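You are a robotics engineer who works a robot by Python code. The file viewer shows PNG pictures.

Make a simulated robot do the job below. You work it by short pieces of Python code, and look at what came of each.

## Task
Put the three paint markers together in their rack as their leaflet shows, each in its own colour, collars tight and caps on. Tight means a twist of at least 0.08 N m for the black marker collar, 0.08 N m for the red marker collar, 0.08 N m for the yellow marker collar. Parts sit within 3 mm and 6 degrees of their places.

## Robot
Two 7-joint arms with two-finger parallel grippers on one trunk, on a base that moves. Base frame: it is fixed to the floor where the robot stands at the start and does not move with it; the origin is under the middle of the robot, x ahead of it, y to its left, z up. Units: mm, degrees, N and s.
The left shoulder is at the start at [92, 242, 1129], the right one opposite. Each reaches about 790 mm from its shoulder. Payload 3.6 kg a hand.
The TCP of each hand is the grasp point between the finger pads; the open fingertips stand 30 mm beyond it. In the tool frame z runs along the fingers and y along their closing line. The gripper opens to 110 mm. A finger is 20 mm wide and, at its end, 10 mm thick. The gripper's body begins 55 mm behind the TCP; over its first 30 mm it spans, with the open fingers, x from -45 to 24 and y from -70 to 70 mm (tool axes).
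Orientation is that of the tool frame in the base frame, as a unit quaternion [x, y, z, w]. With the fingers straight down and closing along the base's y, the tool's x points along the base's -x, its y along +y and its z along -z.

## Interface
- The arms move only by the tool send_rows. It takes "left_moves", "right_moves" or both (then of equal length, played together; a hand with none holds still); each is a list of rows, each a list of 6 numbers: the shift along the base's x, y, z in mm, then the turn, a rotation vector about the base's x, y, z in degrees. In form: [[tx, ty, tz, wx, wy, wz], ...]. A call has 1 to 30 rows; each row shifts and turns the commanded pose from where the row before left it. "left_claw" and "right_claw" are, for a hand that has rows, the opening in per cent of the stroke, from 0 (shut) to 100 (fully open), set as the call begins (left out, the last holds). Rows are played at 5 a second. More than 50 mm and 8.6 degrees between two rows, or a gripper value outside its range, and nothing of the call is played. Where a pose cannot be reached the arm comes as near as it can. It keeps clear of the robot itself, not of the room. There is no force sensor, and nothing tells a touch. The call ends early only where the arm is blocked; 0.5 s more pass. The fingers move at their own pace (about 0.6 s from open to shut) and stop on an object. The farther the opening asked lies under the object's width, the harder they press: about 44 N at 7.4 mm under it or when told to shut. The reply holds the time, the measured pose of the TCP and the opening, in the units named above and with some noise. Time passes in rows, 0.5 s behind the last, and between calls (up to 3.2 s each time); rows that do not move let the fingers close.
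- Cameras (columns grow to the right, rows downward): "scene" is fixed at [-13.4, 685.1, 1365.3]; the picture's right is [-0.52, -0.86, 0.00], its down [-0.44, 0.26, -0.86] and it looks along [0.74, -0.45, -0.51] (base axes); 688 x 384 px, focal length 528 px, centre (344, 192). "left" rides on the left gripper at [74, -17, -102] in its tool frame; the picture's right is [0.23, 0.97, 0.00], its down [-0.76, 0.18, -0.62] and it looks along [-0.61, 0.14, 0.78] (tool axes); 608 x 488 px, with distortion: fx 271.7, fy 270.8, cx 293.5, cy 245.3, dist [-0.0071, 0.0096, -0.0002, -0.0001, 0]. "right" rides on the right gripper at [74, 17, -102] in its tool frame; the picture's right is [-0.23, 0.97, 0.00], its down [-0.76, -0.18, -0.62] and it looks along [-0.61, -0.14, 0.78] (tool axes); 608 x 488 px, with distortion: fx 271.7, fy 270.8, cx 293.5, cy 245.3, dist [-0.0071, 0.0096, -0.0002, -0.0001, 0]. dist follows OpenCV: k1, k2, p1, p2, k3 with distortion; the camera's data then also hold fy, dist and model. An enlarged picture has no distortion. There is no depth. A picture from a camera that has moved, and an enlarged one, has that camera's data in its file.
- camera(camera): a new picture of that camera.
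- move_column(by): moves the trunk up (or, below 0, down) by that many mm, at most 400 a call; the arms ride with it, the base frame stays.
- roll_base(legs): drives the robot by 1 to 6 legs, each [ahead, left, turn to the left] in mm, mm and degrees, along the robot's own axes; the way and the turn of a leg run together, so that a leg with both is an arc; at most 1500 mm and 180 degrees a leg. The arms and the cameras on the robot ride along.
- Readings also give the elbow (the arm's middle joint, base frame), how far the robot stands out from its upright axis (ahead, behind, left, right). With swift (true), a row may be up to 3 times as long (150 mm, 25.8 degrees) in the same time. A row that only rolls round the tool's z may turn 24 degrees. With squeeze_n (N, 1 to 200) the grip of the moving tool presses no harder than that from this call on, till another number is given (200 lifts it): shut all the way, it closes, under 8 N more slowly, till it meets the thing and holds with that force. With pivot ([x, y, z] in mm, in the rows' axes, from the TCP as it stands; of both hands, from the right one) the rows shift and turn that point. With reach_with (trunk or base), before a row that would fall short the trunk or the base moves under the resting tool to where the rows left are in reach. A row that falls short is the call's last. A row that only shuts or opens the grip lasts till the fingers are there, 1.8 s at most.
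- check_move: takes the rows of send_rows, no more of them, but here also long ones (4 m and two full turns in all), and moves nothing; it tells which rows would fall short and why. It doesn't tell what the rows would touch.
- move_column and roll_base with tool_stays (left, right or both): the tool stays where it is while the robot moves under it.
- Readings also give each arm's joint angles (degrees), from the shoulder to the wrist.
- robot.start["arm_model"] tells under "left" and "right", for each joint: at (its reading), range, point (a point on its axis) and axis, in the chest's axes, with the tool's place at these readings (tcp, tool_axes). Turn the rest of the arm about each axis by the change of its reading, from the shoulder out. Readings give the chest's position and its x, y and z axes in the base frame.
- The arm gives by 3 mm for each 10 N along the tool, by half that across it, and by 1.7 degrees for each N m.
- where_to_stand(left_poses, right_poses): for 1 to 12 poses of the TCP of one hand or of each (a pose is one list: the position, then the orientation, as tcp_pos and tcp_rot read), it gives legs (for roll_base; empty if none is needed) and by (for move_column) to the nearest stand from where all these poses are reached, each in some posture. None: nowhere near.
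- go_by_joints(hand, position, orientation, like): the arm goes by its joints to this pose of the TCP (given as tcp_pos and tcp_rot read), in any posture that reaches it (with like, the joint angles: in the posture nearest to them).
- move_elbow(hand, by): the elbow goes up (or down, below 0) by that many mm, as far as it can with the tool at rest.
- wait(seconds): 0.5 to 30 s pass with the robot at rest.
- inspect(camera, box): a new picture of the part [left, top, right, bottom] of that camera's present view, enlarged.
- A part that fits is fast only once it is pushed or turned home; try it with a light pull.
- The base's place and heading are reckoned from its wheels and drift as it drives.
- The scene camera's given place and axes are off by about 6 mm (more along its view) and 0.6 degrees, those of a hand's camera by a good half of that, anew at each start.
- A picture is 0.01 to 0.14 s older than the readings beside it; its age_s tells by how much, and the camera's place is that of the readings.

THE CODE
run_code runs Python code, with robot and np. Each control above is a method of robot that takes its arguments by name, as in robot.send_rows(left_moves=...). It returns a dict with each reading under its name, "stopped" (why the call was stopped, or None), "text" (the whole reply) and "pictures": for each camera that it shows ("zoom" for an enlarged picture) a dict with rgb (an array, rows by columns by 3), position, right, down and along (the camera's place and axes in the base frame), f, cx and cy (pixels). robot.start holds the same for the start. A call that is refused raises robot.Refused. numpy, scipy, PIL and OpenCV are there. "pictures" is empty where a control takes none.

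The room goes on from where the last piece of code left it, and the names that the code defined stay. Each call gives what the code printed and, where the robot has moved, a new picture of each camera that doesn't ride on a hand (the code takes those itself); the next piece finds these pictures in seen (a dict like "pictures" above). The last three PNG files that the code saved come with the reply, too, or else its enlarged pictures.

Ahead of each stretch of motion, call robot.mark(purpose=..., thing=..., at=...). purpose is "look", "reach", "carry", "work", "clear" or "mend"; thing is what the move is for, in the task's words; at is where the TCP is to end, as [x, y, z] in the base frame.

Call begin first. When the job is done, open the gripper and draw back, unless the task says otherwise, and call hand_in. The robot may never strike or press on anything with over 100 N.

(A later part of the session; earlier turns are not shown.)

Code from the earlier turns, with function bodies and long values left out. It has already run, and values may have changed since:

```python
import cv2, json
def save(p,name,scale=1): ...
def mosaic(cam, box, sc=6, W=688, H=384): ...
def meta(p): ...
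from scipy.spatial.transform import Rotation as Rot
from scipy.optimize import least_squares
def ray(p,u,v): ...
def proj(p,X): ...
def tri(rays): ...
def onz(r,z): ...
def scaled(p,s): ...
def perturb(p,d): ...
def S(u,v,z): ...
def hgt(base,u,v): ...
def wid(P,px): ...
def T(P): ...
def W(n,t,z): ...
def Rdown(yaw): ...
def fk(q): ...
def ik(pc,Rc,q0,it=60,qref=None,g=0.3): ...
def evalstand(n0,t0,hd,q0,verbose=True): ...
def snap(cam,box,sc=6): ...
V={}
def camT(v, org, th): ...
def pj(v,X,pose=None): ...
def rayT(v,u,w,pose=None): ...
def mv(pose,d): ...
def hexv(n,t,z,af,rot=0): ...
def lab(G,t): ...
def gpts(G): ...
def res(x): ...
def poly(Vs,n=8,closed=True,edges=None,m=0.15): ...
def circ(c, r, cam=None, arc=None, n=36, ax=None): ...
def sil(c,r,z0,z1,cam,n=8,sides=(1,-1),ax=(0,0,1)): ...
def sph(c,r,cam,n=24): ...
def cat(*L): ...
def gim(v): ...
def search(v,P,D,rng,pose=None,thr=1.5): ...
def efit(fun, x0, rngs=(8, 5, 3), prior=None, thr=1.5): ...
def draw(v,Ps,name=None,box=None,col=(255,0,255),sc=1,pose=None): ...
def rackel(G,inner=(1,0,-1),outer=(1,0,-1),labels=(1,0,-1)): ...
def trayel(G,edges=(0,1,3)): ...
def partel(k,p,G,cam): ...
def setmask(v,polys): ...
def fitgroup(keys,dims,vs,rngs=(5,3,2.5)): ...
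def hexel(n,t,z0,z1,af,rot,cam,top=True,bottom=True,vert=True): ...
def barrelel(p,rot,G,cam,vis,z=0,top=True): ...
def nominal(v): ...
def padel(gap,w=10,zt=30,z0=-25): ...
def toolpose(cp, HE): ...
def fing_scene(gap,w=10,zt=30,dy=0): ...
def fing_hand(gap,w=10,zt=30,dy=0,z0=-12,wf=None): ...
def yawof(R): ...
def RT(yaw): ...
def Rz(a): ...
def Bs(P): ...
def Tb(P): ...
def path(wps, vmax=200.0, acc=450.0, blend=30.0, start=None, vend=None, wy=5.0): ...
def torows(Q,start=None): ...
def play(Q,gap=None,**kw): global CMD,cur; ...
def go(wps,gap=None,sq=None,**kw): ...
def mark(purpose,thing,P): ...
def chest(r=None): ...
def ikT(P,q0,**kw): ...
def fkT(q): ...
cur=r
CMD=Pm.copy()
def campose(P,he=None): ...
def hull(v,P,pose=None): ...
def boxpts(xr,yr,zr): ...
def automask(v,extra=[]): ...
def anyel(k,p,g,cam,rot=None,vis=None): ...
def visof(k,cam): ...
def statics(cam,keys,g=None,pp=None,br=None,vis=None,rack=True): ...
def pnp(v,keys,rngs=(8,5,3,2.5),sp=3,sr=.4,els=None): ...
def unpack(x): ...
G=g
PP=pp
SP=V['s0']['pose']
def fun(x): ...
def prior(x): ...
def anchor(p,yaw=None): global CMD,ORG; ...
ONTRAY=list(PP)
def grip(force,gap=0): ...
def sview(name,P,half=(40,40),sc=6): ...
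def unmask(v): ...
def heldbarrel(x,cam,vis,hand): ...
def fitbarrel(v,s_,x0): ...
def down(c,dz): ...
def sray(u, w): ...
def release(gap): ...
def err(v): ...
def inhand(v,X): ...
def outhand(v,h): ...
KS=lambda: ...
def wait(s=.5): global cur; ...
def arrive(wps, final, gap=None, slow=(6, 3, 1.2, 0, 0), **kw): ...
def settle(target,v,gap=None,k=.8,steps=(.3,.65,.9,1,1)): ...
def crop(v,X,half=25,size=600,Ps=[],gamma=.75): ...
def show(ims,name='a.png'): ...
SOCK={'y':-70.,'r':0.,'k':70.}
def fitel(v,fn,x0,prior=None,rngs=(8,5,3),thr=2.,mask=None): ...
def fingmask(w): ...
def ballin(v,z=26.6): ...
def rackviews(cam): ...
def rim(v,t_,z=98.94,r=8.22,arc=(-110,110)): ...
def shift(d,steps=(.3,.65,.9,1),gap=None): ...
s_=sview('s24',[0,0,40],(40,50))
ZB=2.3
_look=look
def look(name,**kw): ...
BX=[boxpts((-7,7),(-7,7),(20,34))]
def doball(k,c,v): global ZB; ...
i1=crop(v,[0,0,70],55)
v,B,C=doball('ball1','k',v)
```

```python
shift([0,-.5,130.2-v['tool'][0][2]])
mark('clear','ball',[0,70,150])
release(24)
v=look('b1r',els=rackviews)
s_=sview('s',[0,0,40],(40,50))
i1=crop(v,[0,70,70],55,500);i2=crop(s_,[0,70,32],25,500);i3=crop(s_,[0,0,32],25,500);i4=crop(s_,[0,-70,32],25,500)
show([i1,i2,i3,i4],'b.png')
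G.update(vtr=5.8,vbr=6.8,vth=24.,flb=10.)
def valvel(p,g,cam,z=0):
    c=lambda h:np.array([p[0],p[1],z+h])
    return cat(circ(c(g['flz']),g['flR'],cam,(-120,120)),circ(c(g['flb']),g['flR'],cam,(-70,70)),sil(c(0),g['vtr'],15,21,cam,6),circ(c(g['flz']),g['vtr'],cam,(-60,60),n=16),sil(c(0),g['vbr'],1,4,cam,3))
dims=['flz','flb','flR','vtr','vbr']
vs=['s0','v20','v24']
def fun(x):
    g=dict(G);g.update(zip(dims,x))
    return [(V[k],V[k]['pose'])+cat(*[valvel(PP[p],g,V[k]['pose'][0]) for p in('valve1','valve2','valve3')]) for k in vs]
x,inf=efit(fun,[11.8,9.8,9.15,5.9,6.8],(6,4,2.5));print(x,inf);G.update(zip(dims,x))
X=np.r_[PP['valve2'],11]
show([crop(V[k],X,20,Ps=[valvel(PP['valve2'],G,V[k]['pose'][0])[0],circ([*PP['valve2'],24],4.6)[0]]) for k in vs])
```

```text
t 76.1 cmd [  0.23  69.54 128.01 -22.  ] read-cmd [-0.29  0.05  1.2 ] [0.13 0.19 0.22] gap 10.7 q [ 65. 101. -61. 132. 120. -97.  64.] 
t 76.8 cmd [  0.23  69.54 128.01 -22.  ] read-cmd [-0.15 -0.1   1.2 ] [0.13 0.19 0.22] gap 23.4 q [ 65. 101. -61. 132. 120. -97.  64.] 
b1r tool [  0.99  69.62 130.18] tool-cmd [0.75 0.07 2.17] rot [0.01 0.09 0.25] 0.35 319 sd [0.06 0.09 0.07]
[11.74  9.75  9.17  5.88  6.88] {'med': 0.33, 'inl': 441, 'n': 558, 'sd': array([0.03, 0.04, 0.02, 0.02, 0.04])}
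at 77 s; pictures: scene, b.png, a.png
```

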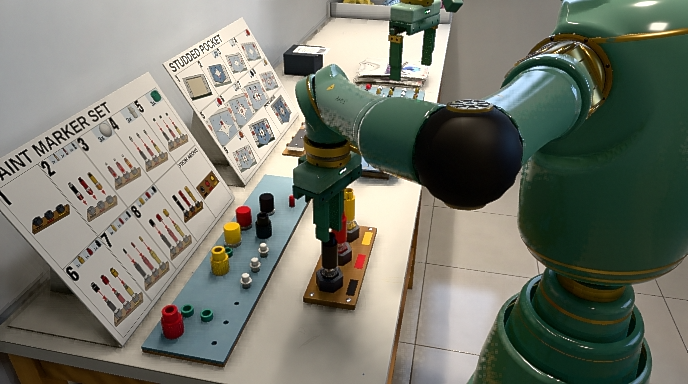

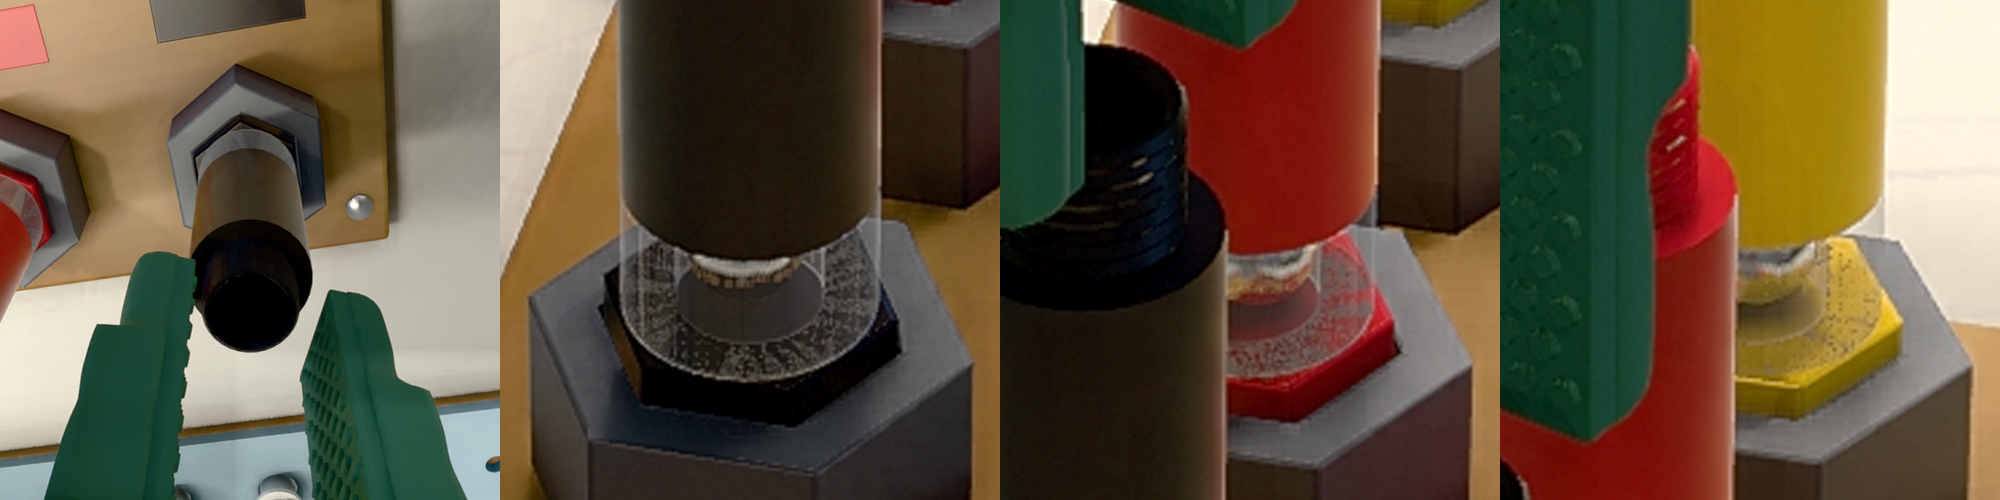

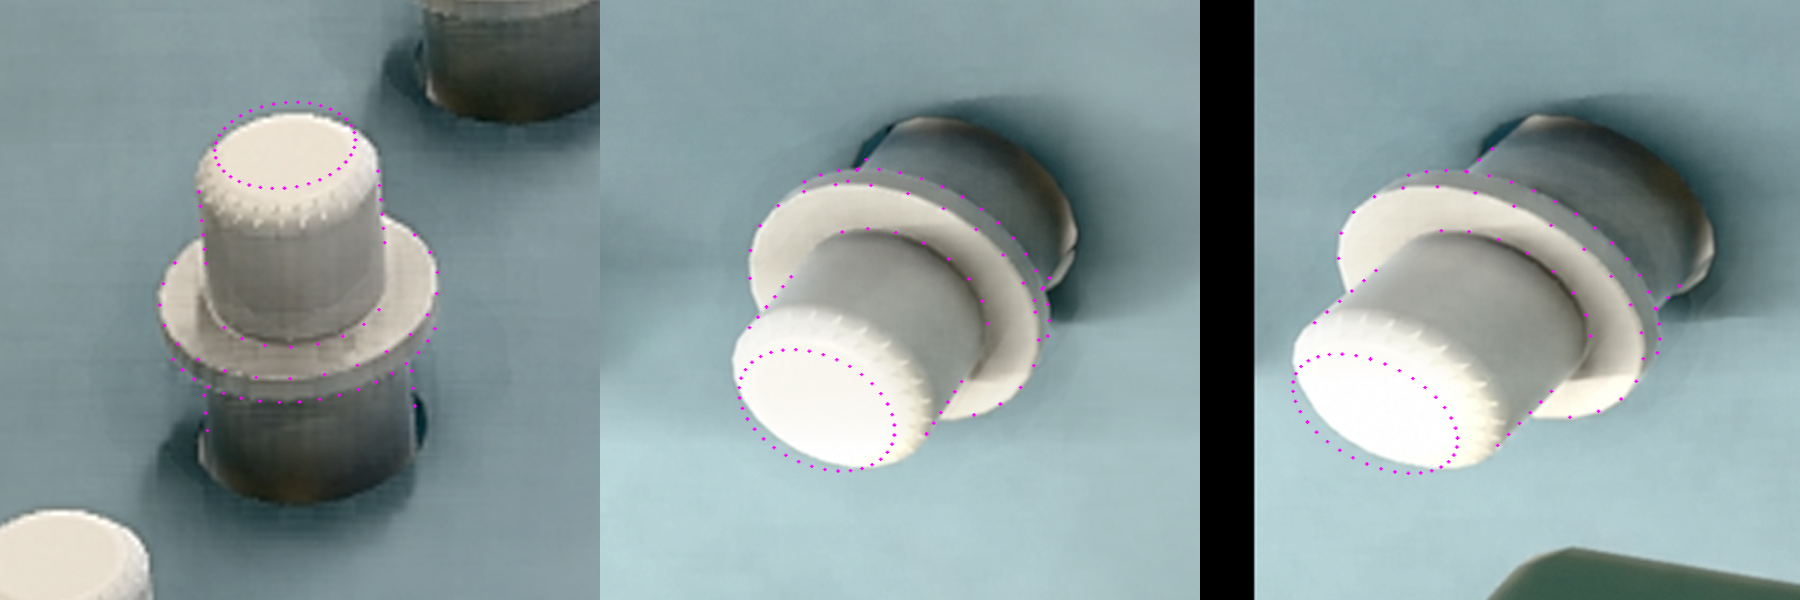

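```python
ZB=2.0
def holes(cam):
    L=[circ([131.03,t_,G['tz']],G.get('hb',4.),n=20) for k,t_ in(('ball1',231.18),('ball2',189.22),('ball3',147.23))]
    return L
def partel2(k,cam):
    if k[:5]=='valve': return valvel(PP[k],G,cam)
    return anyel(k,PP[k],G,cam)
def trayviews(cam): return cat(trayel(G,(0,1,2,3)),*[partel2(k,cam) for k in KS()])
mark('reach','valve',[*PP['valve1'],42.7])
arrive([[CMD[0],CMD[1],150,CMD[3]],[80,92,145,-22],[*PP['valve1'],100,-20]],[*PP['valve1'],55-ZB,-20],blend=[12,40,25])
v=look('va1',els=trayviews,out='a.png')
```

```text
t 79.9 cmd [131.06 104.92  53.   -20.  ] read-cmd [-0.3   0.88  0.51] [-0.35  0.09  0.11] gap 23.4 q [ 58.  83. -58.  97. 112. -95.  46.] 
va1 tool [130.94 105.35  54.12] tool-cmd [-0.12  0.44  1.12] rot [-0.23  0.01  0.16] 0.24 343 sd [0.04 0.05 0.05]
at 80 s; pictures: scene, a.png
```

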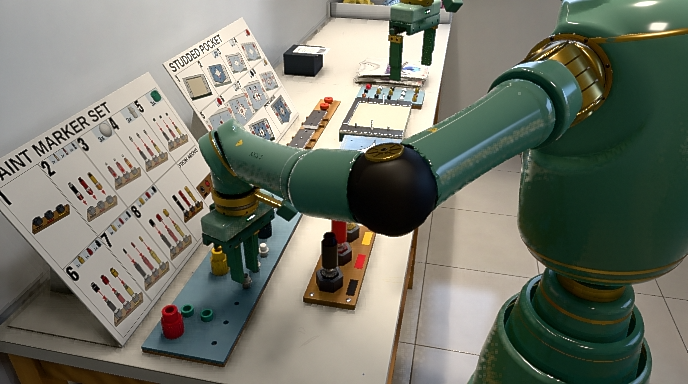

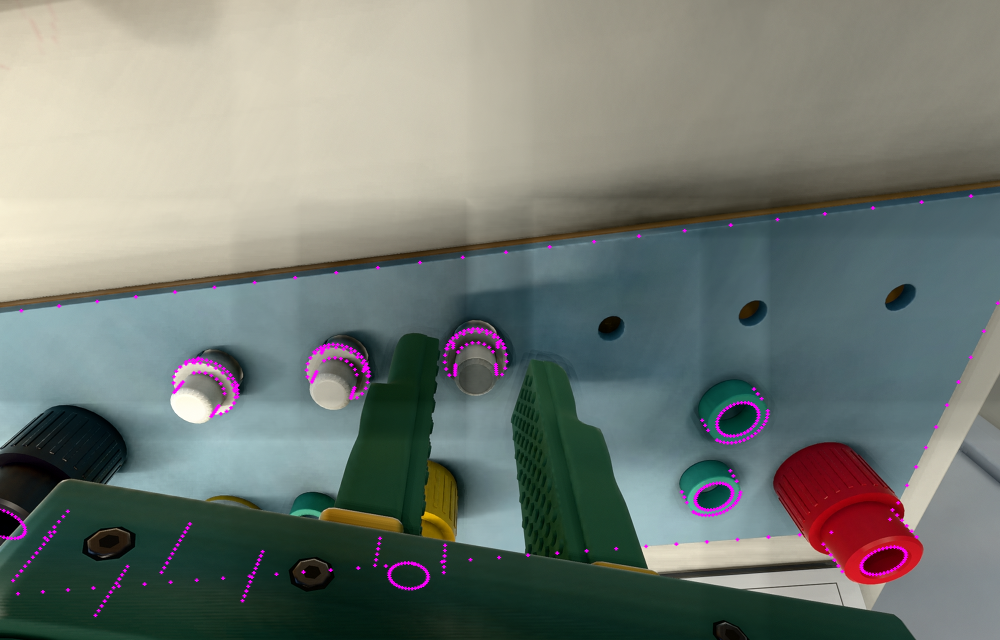

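```python
VX=[boxpts((-10,10),(-10,10),(18,49))]
def axisfit(v,h0,elfn,sig=(1.5,.6,.3,1.5,1.),rngs=(8,5,3),s_=None):
    # held part: origin offset (tool frame) and two tilts; elfn(cam)->(P,D) in the part's frame (z up)
    p,R=v['tool'];w=unmask(v);fingmask(w)
    def pose(x): return R@(h0+x[:3])+p,Rot.from_rotvec(R@np.radians([x[4],x[3],0])).as_matrix()@R@RT(0).T
    def fun(x):
        o,Q=pose(x);P,D=elfn(Q.T@(w['pose'][0]-o));return [(w,w['pose'],P@Q.T+o,D@Q.T)]
    x,inf=efit(fun,np.zeros(5),rngs,lambda x:x/np.array(sig)*.7,2.)
    print('in hand',h0+x[:3],'tilt',x[3:],inf['med'],inf['inl'],'sd',inf['sd']);o,Q=pose(x)
    return h0+x[:3],o,Q,fun(x)[0][2]
def valveheld(cam): # origin: underside of the flange
    c=lambda z:np.array([0,0,z])
    return cat(circ(c(2),G['flR'],cam,(-80,80)),circ(c(0),G['flR'],cam,(-70,70)),circ(c(2),G['vtr'],cam,(-60,60),n=20),sil(c(0),G['vbr'],-13,-6,cam,6),circ(c(12.2),5.6,cam,(130,230),n=12))
def dovalve(k,c,v):
    global ZB
    settle(np.r_[PP[k],42.8],v)
    grip(18);ONTRAY.remove(k)
    v=look(k+'g',extra=VX,els=trayviews);assert 10<cur['left_finger_gap']<12.3
    h,o,Q,P=axisfit(v,inhand(v,[*PP[k],9.75])*[1,0,1],valveheld);t_=SOCK[c]
    i0=crop(v,o,25,Ps=[P])
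    mark('carry','valve',[0,t_,132])
    o=RT(-22)@h;fin=np.array([-o[0],t_-o[1],119+h[2]-ZB,-22])
    arrive([[CMD[0],CMD[1],120,CMD[3]],[70,(CMD[1]+t_)/2,178,-22],[fin[0],fin[1],180,-22]],fin,blend=[45,45,15])
    v=look(k+'h',extra=VX,els=rackviews);ZB=err(v)[2]
    h,B,Q,P=axisfit(v,h,valveheld);C=rim(v,t_,arc=(-70,70));print('flange',B,'tip',B-15*Q[:,2])
    s_=sview('s',[0,t_,110],(25,25))
    mod=np.vstack([circ([0,0,0],9.17)[0],circ([0,0,-15],6.88)[0]])@Q.T+B
    show([i0]+[crop(w,B-[0,0,10],25,Ps=[P if w is v else mod,circ([*C,98.94],8.22)[0],circ([*C,84.6],G['bR'])[0]]) for w in(v,s_)])
    return v,h,B-15*Q[:,2],C
v,h,B,C=dovalve('valve1','k',v)
```

```text
t 81.0 cmd [131.16 104.57  41.68 -20.  ] read-cmd [-0.79 -0.39  0.83] [-0.29  0.19  0.11] gap 23.4 q [ 57.  82. -58.  96. 111. -93.  46.] 
t 82.0 cmd [131.16 104.57  41.68 -20.  ] read-cmd [-0.03 -0.9   2.43] [-0.03 -0.25  0.11] gap 10.8 q [ 57.  82. -58.  97. 110. -93.  46.] 
valve1g tool [130.79 104.45  43.67] tool-cmd [-0.36 -0.12  1.99] rot [-0.14 -0.36  0.12] 0.25 297 sd [0.04 0.06 0.05]
in hand [-0.59  0.22 35.8 ] tilt [3.52 0.57] 0.25 35 sd [0.4  0.16 1.03 2.32 0.81]
t 85.1 cmd [ -0.63  70.01 152.8  -22.  ] read-cmd [-0.96  0.47  2.31] [ 0.09 -0.06 -0.01] gap 10.8 q [  69.  102.  -59.  132.  126. -102.   66.] 
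valve1h tool [ -1.66  70.54 155.23] tool-cmd [-1.03  0.53  2.43] rot [ 0.01 -0.09  0.06] 0.35 390 sd [0.07 0.1  0.08]
in hand [-0.99  0.65 35.75] tilt [ 0.4  -1.99] 0.49 35 sd [0.22 0.11 0.42 1.53 0.66]
rim [-0.05 69.83] 0.22 46
flange [ -0.44  70.78 119.48] tip [ -0.32  71.31 104.49]
at 85 s; pictures: scene, a.png
```

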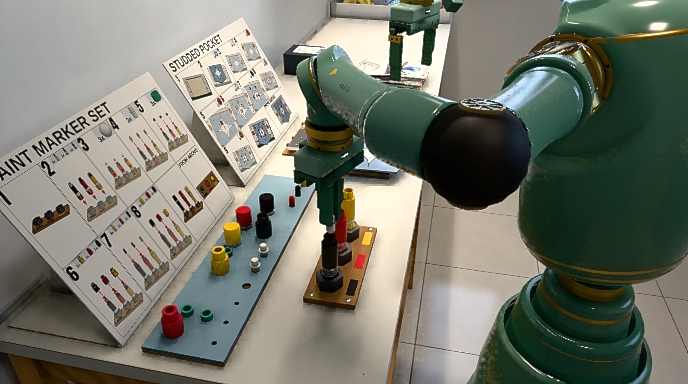

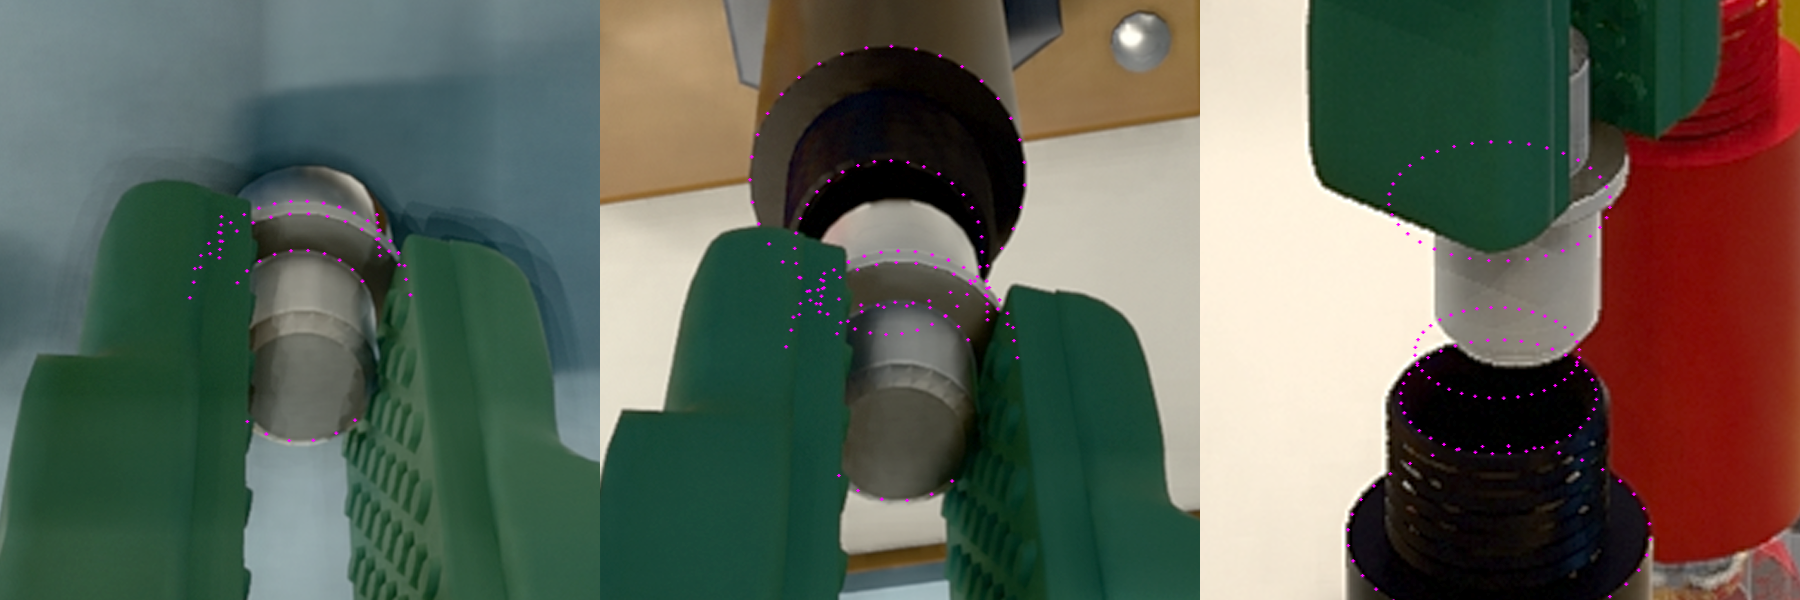

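```python
def efit(fun,x0,rngs=(8,5,3),prior=None,thr=1.5):
    x=np.array(x0,float)
    for rg in rngs:
        ob=[search(v,P,D,rg,ps,thr) for v,ps,P,D in fun(x)];f=max(.7,rg/4)
        def raw(x): return np.concatenate([((pj(v,P,ps)-o)*n).sum(1)[k] for (v,ps,P,D),(o,n,k) in zip(fun(x),ob)])
        def res(x):
            r=raw(x);r=f*np.sign(r)*np.sqrt(np.log1p((r/f)**2))
            return np.r_[r,prior(x)] if prior else r
        s=least_squares(res,x,x_scale='jac',max_nfev=30);x=s.x
    try: sd=np.sqrt(np.diag(np.linalg.inv(s.jac.T@s.jac)))
    except Exception: sd=np.zeros(len(x))
    r=raw(x)
    return x,dict(med=round(float(np.median(np.abs(r))),2) if len(r) else -1,inl=int((np.abs(r)<1.5).sum()),n=sum(len(o[2]) for o in ob),sd=sd)
def scenemask(w,v):
    # hide the nearer finger and the gripper's body in a scene view
    p,R=v['tool'];g=v['gap']/2;ps=[]
    s_=1 if (R.T@(SP[0]-p))[1]>0 else -1
    for b in(boxpts((-10,10),(s_*g,s_*(g+10.5)),(-50,30)),boxpts((-10,10),(s_*g,s_*(g+17)),(-55,6)),boxpts((-45,24),(-70,70),(-100,-55))): ps.append(hull(w,b@R.T+p))
    m=np.zeros(w['rgb'].shape[:2],np.uint8)
    for q in ps: cv2.fillPoly(m,[np.int32(q)],1)
    w['mask']=cv2.dilate(m,np.ones((5,5),np.uint8))>0
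def axisfit(v,h0,elfn,sig=(1.5,.3,.15,.6,.4),rngs=(8,5,3),s_=None,selfn=None):
    p,R=v['tool'];w=unmask(v);fingmask(w)
    if s_ is not None: s_=unmask(s_);scenemask(s_,v)
    def pose(x): return R@(h0+x[:3])+p,Rot.from_rotvec(R@np.radians([x[4],x[3],0])).as_matrix()@R@RT(0).T
    def fun(x):
        o,Q=pose(x);out=[]
        for ww,fn in([(w,elfn)]+([(s_,selfn)] if s_ is not None else [])):
            P,D=fn(Q.T@(ww['pose'][0]-o));out.append((ww,ww['pose'],P@Q.T+o,D@Q.T))
        return out
    x,inf=efit(fun,np.zeros(5),rngs,lambda x:x/np.array(sig)*1.5,2.)
    print('in hand',h0+x[:3],'tilt',x[3:],inf['med'],inf['inl'],'sd',inf['sd']);o,Q=pose(x)
    return h0+x[:3],o,Q,[f[2] for f in fun(x)]
def valvescene(cam):
    c=lambda z:np.array([0,0,z])
    return cat(sil(c(0),G['vbr'],-11.5,-6,cam,10),circ(c(0),G['flR'],cam,(-80,80)),circ(c(2),G['flR'],cam,(-100,100)))
s_=V['s']
h0=inhand(V['valve1g'],[*PP['valve1'],9.75]);print(h0);h0[1]=0
h1,o,Q,P=axisfit(v,h0,valveheld);print(o)
h2,o,Q,P=axisfit(v,h0,valveheld,s_=s_,selfn=valvescene);print(o,o-15*Q[:,2])
def rimS(s_,t_,v=None):
    w=unmask(s_)
    if v is not None: scenemask(w,v)
    x,inf=efit(lambda x:[(w,SP)+cat(sil([x[0],t_,0],G['bR'],68,83,SP[0],12),)],[0.],(6,4,2.5),None,3.)
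    print('scene: barrel n',x,inf['med'],inf['inl']);return x[0]
rimS(s_,69.83,v)
show([crop(w,o-[0,0,10],25,Ps=[P[i],circ([*C,98.94],8.22)[0],circ([*C,84.6],G['bR'])[0]]) for i,w in enumerate((v,s_))])
```

```text
[ 0.13  0.54 33.92]
in hand [-0.17  0.22 33.92] tilt [-0.02 -0.04] 0.52 27 sd [0.07 0.08 0.1  0.38 0.24]
[ -1.38  70.69 121.31]
in hand [ 0.07 -0.15 33.82] tilt [0.6  0.11] 0.74 43 sd [0.05 0.08 0.09 0.31 0.25]
[ -1.74  70.44 121.41] [ -1.87  70.47 106.41]
scene: barrel n [-0.05] 0.58 22
at 85 s; pictures: a.png
```

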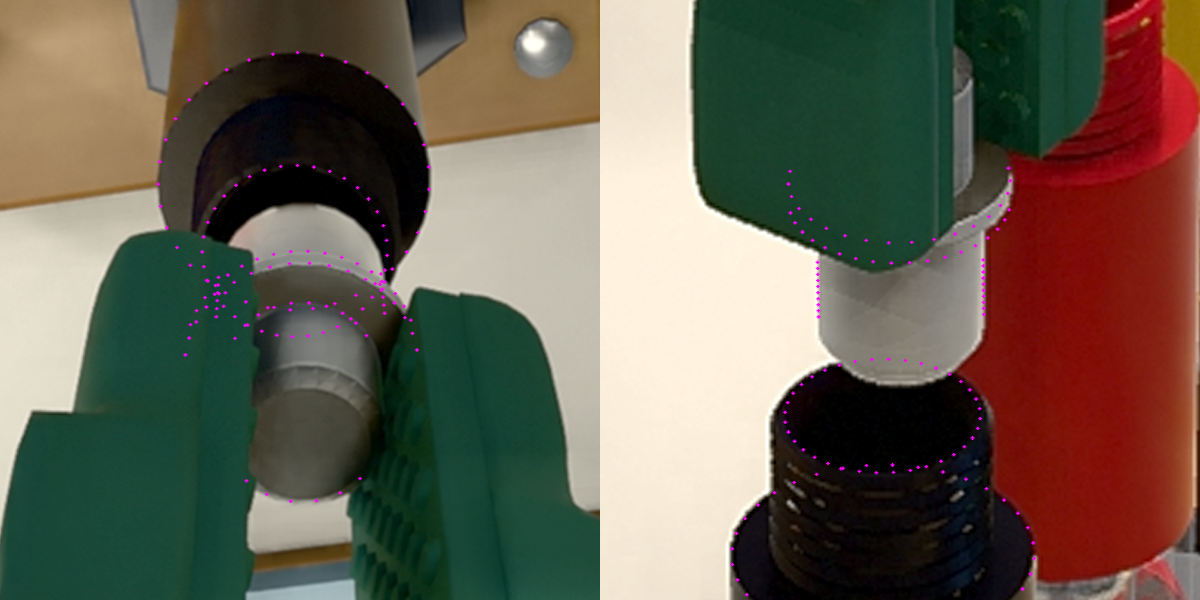

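```python
h=h2*[1,0,1]
wait(1.0)
v=look('va1h2',extra=VX,els=rackviews)
s_=sview('s',[0,70,110],(25,25))
h2,o,Q,P=axisfit(v,h,valveheld,s_=s_,selfn=valvescene);print(o,o-15*Q[:,2]);C=rim(v,70,arc=(-70,70));rimS(s_,69.83,v)
show([crop(w,o-[0,0,10],25,400,Ps=[P[i],circ([*C,98.94],8.22)[0],circ([*C,84.6],G['bR'])[0]]) for i,w in enumerate((v,s_))])
```

```text
t 86.1 read-cmd [-1.02  0.68  2.31] gap 10.8
va1h2 tool [ -1.68  70.64 155.21] tool-cmd [-1.05  0.62  2.41] rot [ 0.03 -0.08  0.08] 0.34 387 sd [0.06 0.08 0.07]
in hand [ 0.11 -0.13 33.71] tilt [0.66 0.09] 0.65 47 sd [0.05 0.08 0.09 0.31 0.25]
[ -1.78  70.57 121.49] [ -1.93  70.62 106.49]
rim [-0.06 69.81] 0.23 45
scene: barrel n [-0.05] 0.53 22
at 86 s; pictures: scene, a.png
```

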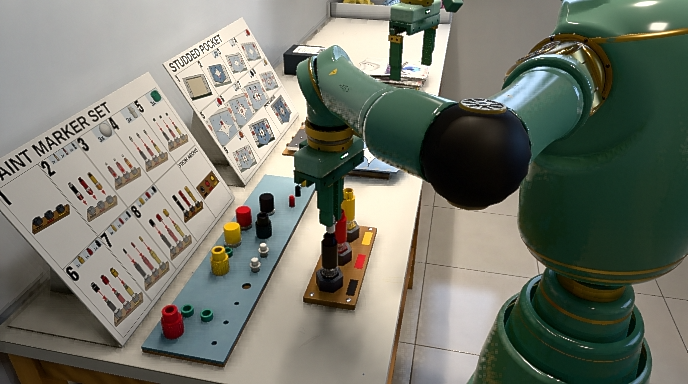

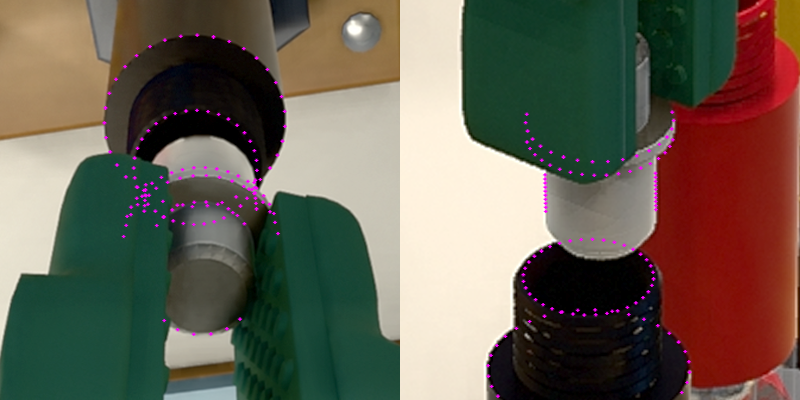

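```python
def aim(v,B,C,dz,k=.45,steps=(.15,.4,.7,.9,1)):
    e=err(v);d=np.asarray(C[:2])-B[:2]+(1-k)*e[:2]
    return shift([d[0],d[1],dz],steps)
B=o-15*Q[:,2]
aim(v,B,C,95.5-B[2])
v=look('va1i',extra=VX,els=rackviews)
s_=sview('s',[0,70,110],(25,25))
h2,o,Q,P=axisfit(v,h,valveheld);print(o,o-15*Q[:,2]);C=rim(v,70,arc=(-70,70));rimS(s_,69.83,v)
show([crop(w,o-[0,0,10],25,500,Ps=[P[0],circ([*C,84.6],G['bR'])[0]]) for i,w in enumerate((v,s_))])
```

```text
t 87.3 cmd [  0.66  69.54 141.81 -22.  ] read-cmd [-1.28 -0.08  1.81] [ 0.16  0.03 -0.01] gap 10.8 q [  68.  101.  -61.  132.  123. -100.   66.] 
va1i tool [  0.13  68.78 143.66] tool-cmd [-0.53 -0.76  1.85] rot [ 0.04 -0.05  0.09] 0.31 349 sd [0.06 0.08 0.06]
in hand [-0.02  0.18 33.82] tilt [ 0.08 -0.02] 0.8 27 sd [0.08 0.09 0.1  0.39 0.25]
[  0.24  68.97 109.83] [ 0.23 68.99 94.83]
rim [-0.04 69.69] 0.26 56
scene: barrel n [-0.06] 0.65 22
at 87 s; pictures: scene, a.png
```

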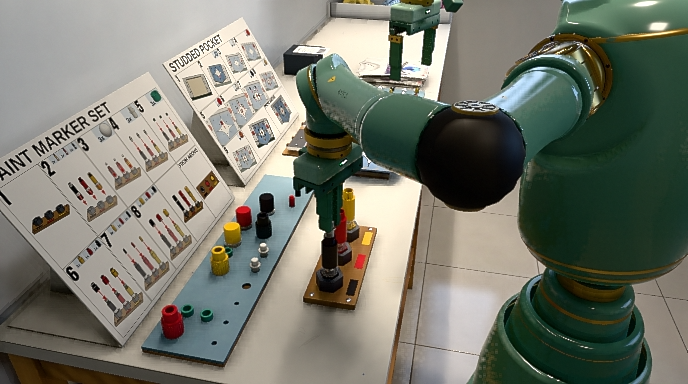

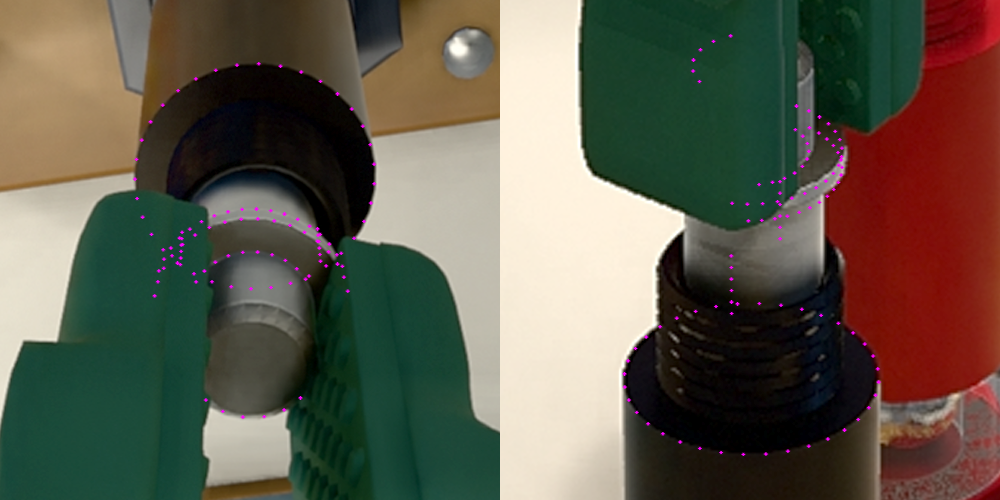

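```python
shift([-.1,.35,-(o[2]-98.9)-2.2],(.2,.45,.7,.88,1))
v=look('va1s',extra=VX,els=rackviews)
s_=sview('s',[0,70,110],(25,25))
h2,o,Q,P=axisfit(v,h,valveheld);print(o)
show([crop(w,o,25,500,Ps=[circ([0,69.8,98.94],9.17)[0],circ([*C,84.6],G['bR'])[0]]) for i,w in enumerate((v,s_))])
```

```text
t 88.8 cmd [  0.56  69.89 128.67 -22.  ] read-cmd [-0.74 -0.02  3.74] [ 0.16  0.03 -0.01] gap 10.8 q [ 67. 101. -62. 132. 120. -98.  65.] 
va1s tool [  0.24  69.77 131.66] tool-cmd [-0.31 -0.12  2.99] rot [ 0.05 -0.1   0.09] 0.32 308 sd [0.06 0.07 0.06]
in hand [ 0.03  0.04 33.82] tilt [0.09 0.03] 0.43 28 sd [0.07 0.08 0.1  0.38 0.25]
[ 0.29 69.85 97.84]
at 89 s; pictures: scene, a.png
```

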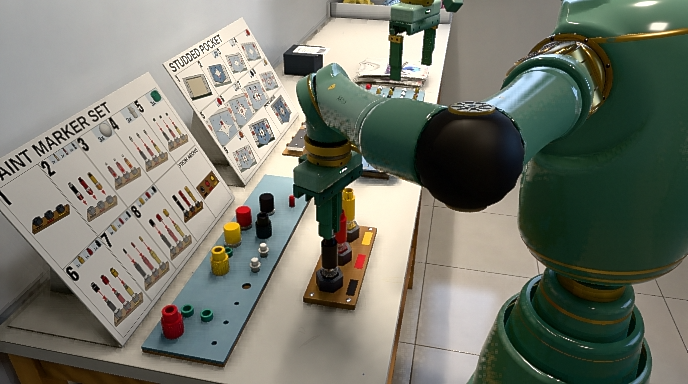

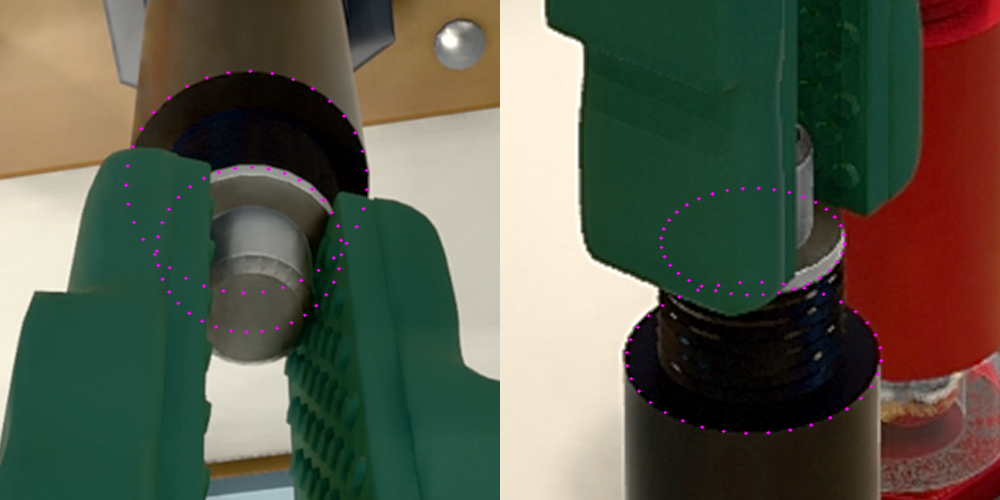

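```python
def dovalve(k,c,v):
    global ZB
    settle(np.r_[PP[k],42.6],v)
    grip(18);ONTRAY.remove(k)
    v=look(k+'g',extra=VX,els=trayviews);assert 10<cur['left_finger_gap']<12.3
    h,o,Q,P=axisfit(v,inhand(v,[*PP[k],10.])*[1,0,1],valveheld);t_=SOCK[c]
    i0=crop(v,o,25,500,Ps=P)
    mark('carry','valve',[0,t_,132])
    o=RT(-22)@(h*[1,0,1]);fin=np.array([-o[0]+.2,t_-o[1],118.5+h[2]-ZB,-22])
    arrive([[CMD[0],CMD[1],120,CMD[3]],[70,(CMD[1]+t_)/2,178,-22],[fin[0],fin[1],180,-22]],fin,blend=[45,45,15])
    v=look(k+'h',extra=VX,els=rackviews);ZB=err(v)[2]
    s_=sview('s',[0,t_,110],(25,25))
    h,B,Q,P=axisfit(v,h*[1,0,1],valveheld);C=rim(v,t_,arc=(-70,70));print('flange',B,'tip',B-15*Q[:,2])
    mod=valvescene(SP[0]-B)[0]@Q.T+B
    show([i0]+[crop(w,B-[0,0,10],25,500,Ps=[P[0] if w is v else mod,circ([*C,98.94],8.22)[0],circ([*C,84.6],G['bR'])[0]]) for w in(v,s_)])
    return v,h,B-15*Q[:,2],C
def tovalve(k):
    mark('reach','valve',[*PP[k],42.7])
    arrive([[CMD[0],CMD[1],162,CMD[3]],[80,(CMD[1]+2*PP[k][1])/3,152,-22],[*PP[k],100,-20]],[*PP[k],55-1.5,-20],blend=[18,40,25])
    v=look(k+'a',els=trayviews)
    assert np.abs(err(v)[:2]).max()<2 and 0<err(v)[2]<3.3
    return v
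mark('clear','valve',[0,70,160])
release(24)
v=tovalve('valve2')
v,h,B,C=dovalve('valve2','r',v)
```

```text
t 89.4 cmd [  0.56  69.89 128.67 -22.  ] read-cmd [-0.13 -0.81  2.34] [ 0.16  0.03 -0.01] gap 23.8 q [ 67. 101. -62. 132. 120. -98.  65.] 
t 92.1 cmd [131.06  62.94  53.5  -20.  ] read-cmd [1.34 0.02 1.71] [ 0.06  0.1  -0.  ] gap 23.8 q [ 63.  78. -61.  99. 111. -99.  54.] 
valve2a tool [131.7   62.84  55.34] tool-cmd [ 0.64 -0.1   1.84] rot [ 0.06  0.03 -0.06] 0.24 253 sd [0.06 0.07 0.11]
t 93.2 cmd [130.54  63.01  40.76 -20.  ] read-cmd [-0.75  0.22  2.05] [ 0.06  0.1  -0.  ] gap 23.8 q [ 62.  78. -62.  99. 110. -96.  53.] 
t 94.5 cmd [130.54  63.01  40.76 -20.  ] read-cmd [ 0.86 -0.17  1.25] [ 0.03  0.25 -0.  ] gap 10.7 q [ 62.  77. -62.  98. 110. -97.  53.] 
valve2g tool [131.09  63.45  42.86] tool-cmd [0.54 0.44 2.09] rot [ 0.06  0.17 -0.03] 0.23 205 sd [0.07 0.1  0.13]
in hand [-0.32  0.09 32.86] tilt [ 0.11 -0.13] 0.73 26 sd [0.07 0.08 0.1  0.39 0.25]
t 97.4 cmd [ -0.1    0.12 148.93 -22.  ] read-cmd [-0.63  0.17  2.38] [-0.09  0.06  0.22] gap 10.7 q [  72.   87.  -58.  134.  128. -113.   87.] 
valve2h tool [ -0.33   0.3  151.11] tool-cmd [-0.23  0.18  2.18] rot [-0.15 -0.07  0.22] 0.35 370 sd [0.06 0.07 0.08]
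in hand [-0.46  0.14 32.86] tilt [ 0.01 -0.01] 0.7 26 sd [0.07 0.08 0.1  0.38 0.24]
rim [0.4 0.1] 0.29 54
flange [  0.19   0.18 118.25] tip [  0.21   0.14 103.25]
at 97 s; pictures: scene, a.png
```

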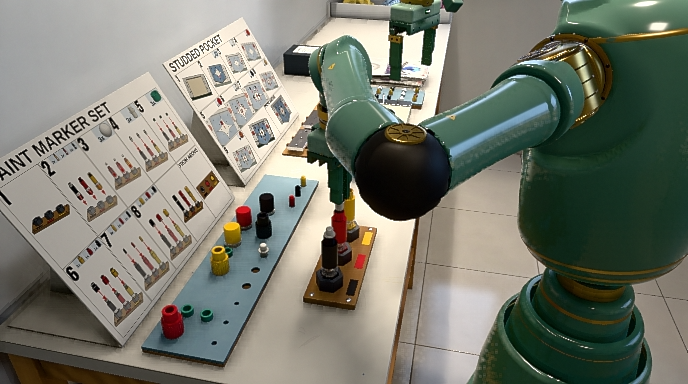

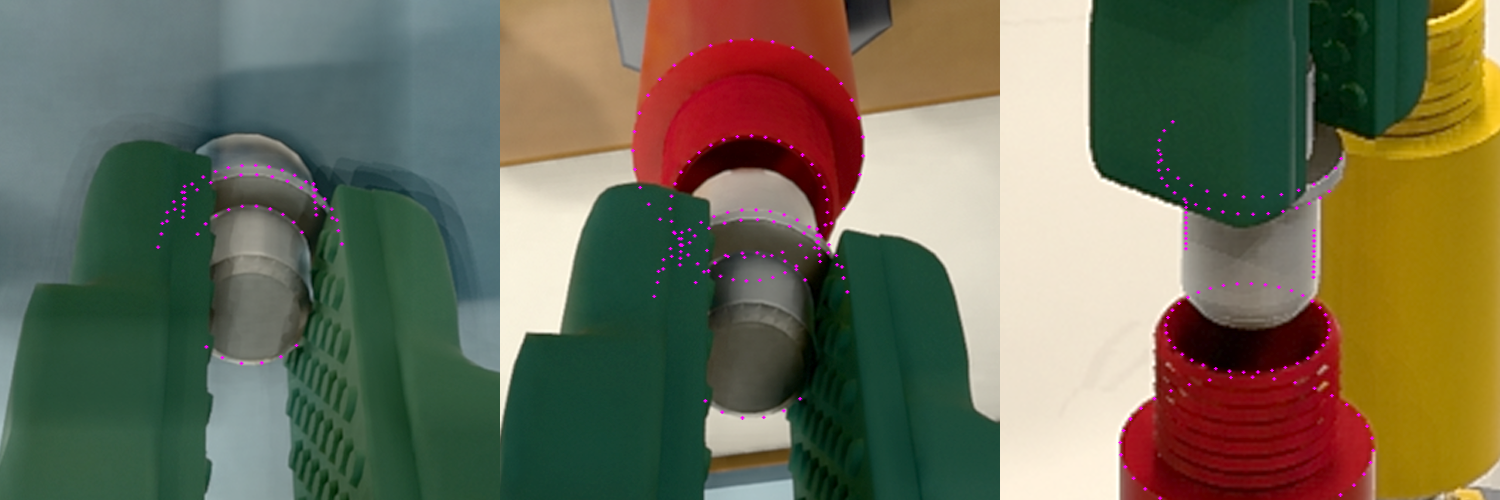

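```python
def seatvalve(v,h,B,C,c):
    aim(v,B,C,-(B[2]+15-98.9)-2.2,steps=(.06,.15,.27,.42,.58,.74,.88,.96,1))
    v=look('vs'+c,extra=VX,els=rackviews)
    h2,o,Q,P=axisfit(v,h,valveheld);print('flange',o)
    s_=sview('s',[0,SOCK[c],110],(25,25))
    show([crop(w,o,25,400,Ps=[circ([*C,98.94],9.17)[0],circ([*C,84.6],G['bR'])[0]]) for i,w in enumerate((v,s_))],'b.png')
    assert abs(o[2]-98.9)<1.2 and np.abs(h2-h).max()<.6
    mark('clear','valve',[0,SOCK[c],160])
seatvalve(v,h,B,C,'r')
release(24)
v=tovalve('valve3')
v,h,B,C=dovalve('valve3','y',v)
```

```text
t 99.4 cmd [ -0.03   0.17 127.38 -22.  ] read-cmd [-1.35 -0.65  3.63] [-0.09  0.06  0.22] gap 10.7 q [  69.   87.  -60.  134.  122. -109.   84.] 
vsr tool [ -0.17  -0.   131.92] tool-cmd [-0.14 -0.18  4.54] rot [-0.16 -0.11  0.23] 0.3 353 sd [0.07 0.07 0.07]
in hand [-0.35  0.07 32.87] tilt [0.03 0.01] 0.62 26 sd [0.07 0.08 0.1  0.38 0.25]
flange [ 0.25 -0.16 99.05]
t 100.1 cmd [ -0.03   0.17 127.38 -22.  ] read-cmd [-1.08 -0.94  0.83] [-0.09  0.06  0.22] gap 23.6 q [  69.   87.  -60.  134.  122. -109.   84.] 
t 102.7 cmd [131.04  20.94  53.5  -20.  ] read-cmd [-0.    0.6   0.21] [ 0.06  0.1  -0.14] gap 23.6 q [  62.   72.  -58.  100.  111. -104.   62.] 
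valve3a tool [132.02  20.98  55.5 ] tool-cmd [0.98 0.04 2.  ] rot [-0.11  0.05  0.02] 0.21 193 sd [0.05 0.04 0.07]
t 103.9 cmd [130.26  20.91  40.6  -20.  ] read-cmd [-0.94 -0.31  1.21] [-0.03  0.16 -0.14] gap 23.6 q [  60.   72.  -58.  100.  109. -102.   61.] 
t 105.3 cmd [130.26  20.91  40.6  -20.  ] read-cmd [-1.08 -0.02  1.41] [-0.16 -0.03  0.11] gap 10.8 q [  60.   72.  -58.  100.  109. -102.   61.] 
valve3g tool [130.69  21.06  42.84] tool-cmd [0.43 0.15 2.25] rot [-0.11 -0.08  0.01] 0.11 70 sd [0.1  0.12 0.36]
in hand [ 0.46  0.03 32.86] tilt [ 0.06 -0.1 ] 0.61 28 sd [0.07 0.08 0.1  0.39 0.24]
t 108.4 cmd [  0.62 -70.17 149.17 -22.  ] read-cmd [ 0.78 -0.05  1.54] [ 0.03  0.25 -0.01] gap 10.7 q [  79.   71.  -63.  132.  131. -123.  104.] 
valve3h tool [  0.97 -69.51 151.12] tool-cmd [0.34 0.66 1.95] rot [0.08 0.27 0.13] 0.35 358 sd [0.07 0.06 0.09]
in hand [ 0.51  0.34 32.84] tilt [ 0.14 -0.11] 0.88 21 sd [0.07 0.08 0.1  0.39 0.25]
rim [ -0.32 -69.93] 0.22 51
flange [  0.46 -68.95 118.28] tip [  0.37 -68.89 103.28]
at 108 s; pictures: scene, b.png, a.png
```

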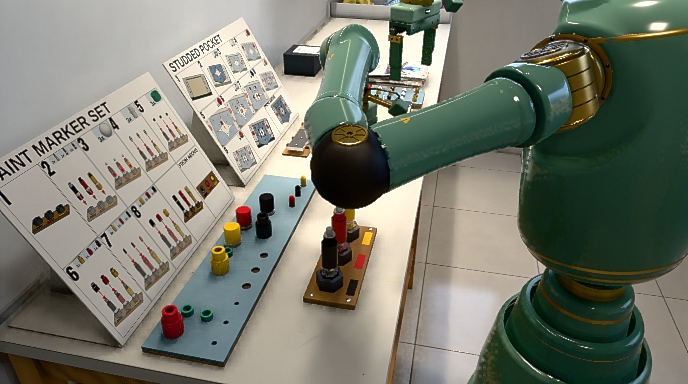

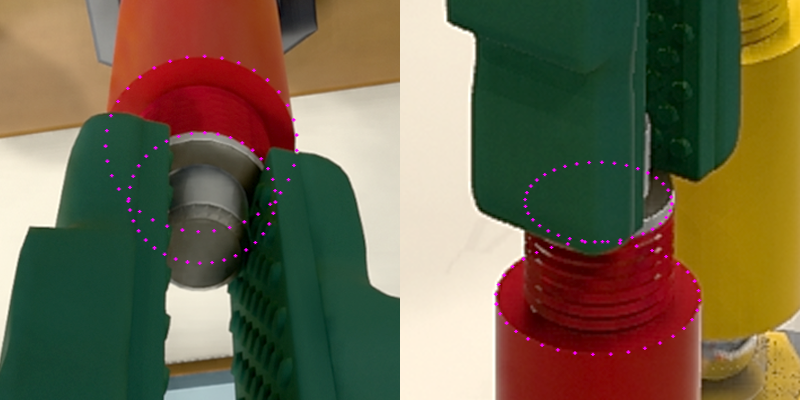

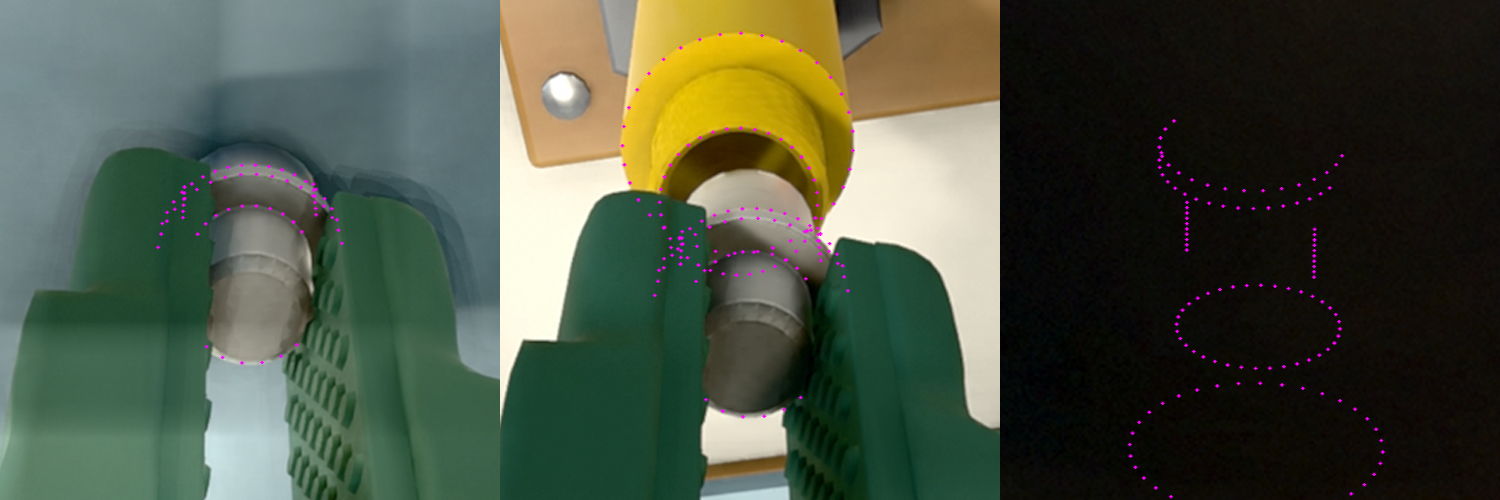

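```python
seatvalve(v,h,B,C,'y')
release(27)
# refit ring3 from earlier pictures
def ringel(p,cam,z=None):
    z=G['tz'] if z is None else z;c=lambda h:np.array([p[0],p[1],z+h])
    return cat(circ(c(G['ringh']),G['ringR'],cam,(100,260)),circ(c(G['ringh']),G['ringr']),sil(c(0),G['ringR'],2,8,cam,4))
for k in('v1','v2','v4'):
    print(k,onz(rayT(V[k],*{'v1':(460/.8,461/.8),'v2':(257/.6,323/.6),'v4':(201/.7,455/.7)}[k]),9.85))
x,inf=efit(lambda x:[(V[k],V[k]['pose'])+ringel(x,V[k]['pose'][0]) for k in('v0','v1','v2','v4')],[191.8,36.],(8,5,3));print(x,inf)
PP['ring3']=x;KS=lambda:list(ONTRAY)
show([crop(V[k],[*x,8],25,400,Ps=[ringel(x,V[k]['pose'][0])[0]]) for k in('v0','v1','v2','v4')],'c.png')
```

```text
t 110.2 cmd [  0.12 -70.84 127.59 -22.  ] read-cmd [-0.9  -1.58  3.82] [ 0.03  0.25 -0.01] gap 10.7 q [  75.   70.  -63.  132.  126. -120.  102.] 
vsy tool [  0.23 -70.88 131.93] tool-cmd [ 0.11 -0.04  4.33] rot [0.01 0.23 0.13] 0.31 297 sd [0.06 0.06 0.09]
in hand [ 0.65  0.47 32.84] tilt [ 0.02 -0.  ] 1.01 23 sd [0.08 0.09 0.1  0.38 0.25]
flange [ -0.32 -70.19  99.09]
t 110.8 cmd [  0.12 -70.84 127.59 -22.  ] read-cmd [ 0.31 -1.26  0.32] [0.06 0.09 0.22] gap 26.7 q [  75.   70.  -63.  132.  125. -120.  102.] 
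v1 [192.96  34.06   9.85]
v2 [192.74  34.98   9.85]
v4 [192.5   34.19   9.85]
[191.15  36.35] {'med': 0.95, 'inl': 121, 'n': 248, 'sd': array([0.04, 0.05])}
at 111 s; pictures: scene, b.png, c.png
```

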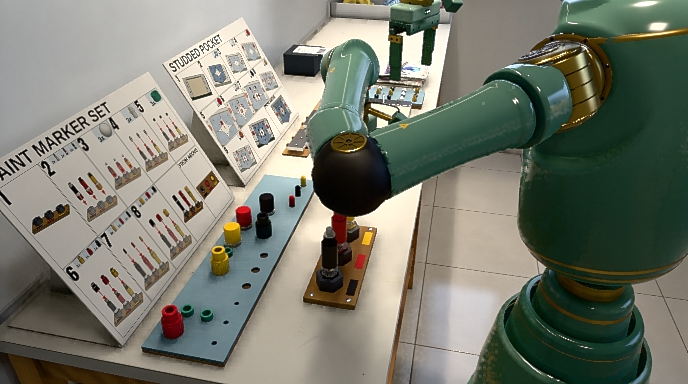

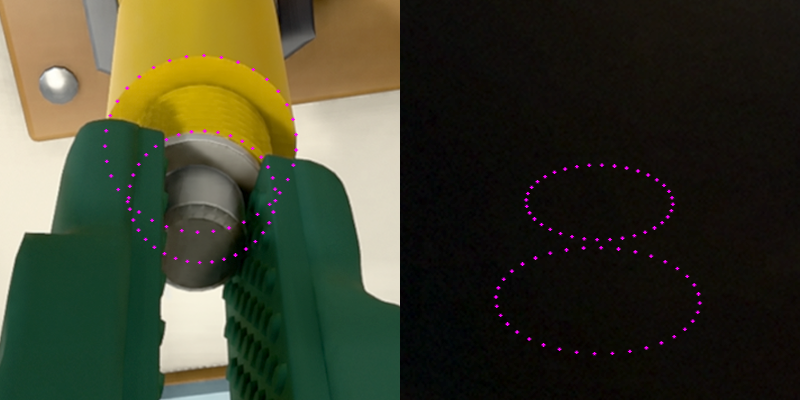

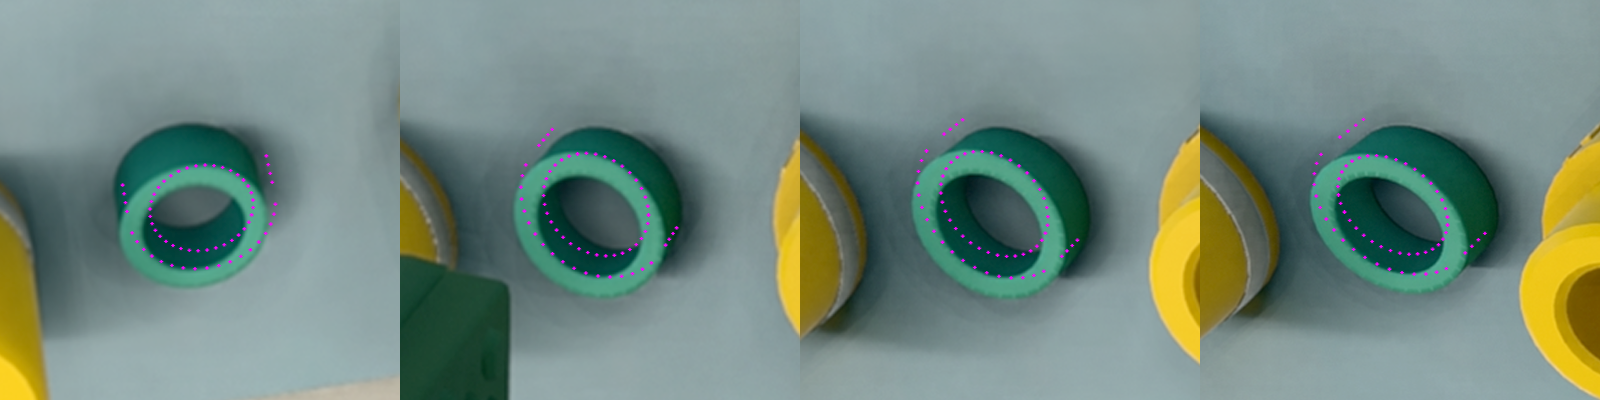

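```python
x,inf=efit(lambda x:[(V[k],V[k]['pose'])+ringel(x,V[k]['pose'][0]) for k in('v0','v1','v2','v4')],[193.5,34.8],(6,4,3));print(x,inf)
assert inf['med']<.5
PP['ring3']=x
mark('reach','green ring',[*PP['ring3'],30.7])
arrive([[CMD[0],CMD[1],162,CMD[3]],[110,-10,155,-45],[*PP['ring3'],125,-62]],[*PP['ring3'],43-1.8,-62],blend=[18,45,30])
def partel2(k,cam):
    if k[:5]=='valve': return valvel(PP[k],G,cam)
    if k[:4]=='ring': return ringel(PP[k],cam)
    c=lambda h:np.array([*PP[k],G['tz']+h])
    if k[1:]=='cap': return sil(c(0),G['capR'],10,34,cam,12)
    return anyel(k,PP[k],G,cam)
v=look('ring3a',els=trayviews,out='a.png')
```

```text
[193.9   35.04] {'med': 0.15, 'inl': 239, 'n': 248, 'sd': array([0.02, 0.02])}
t 114.5 cmd [193.9   35.04  41.2  -62.  ] read-cmd [-0.85 -0.96  2.41] [-0.12 -0.23 -0.12] gap 26.7 q [  60.   62.  -48.   81.  107. -111.   10.] 
ring3a tool [194.71  34.41  43.26] tool-cmd [ 0.82 -0.63  2.06] rot [ 0.02 -0.3  -0.08] 0.34 127 sd [0.04 0.03 0.07]
at 115 s; pictures: scene, a.png
```

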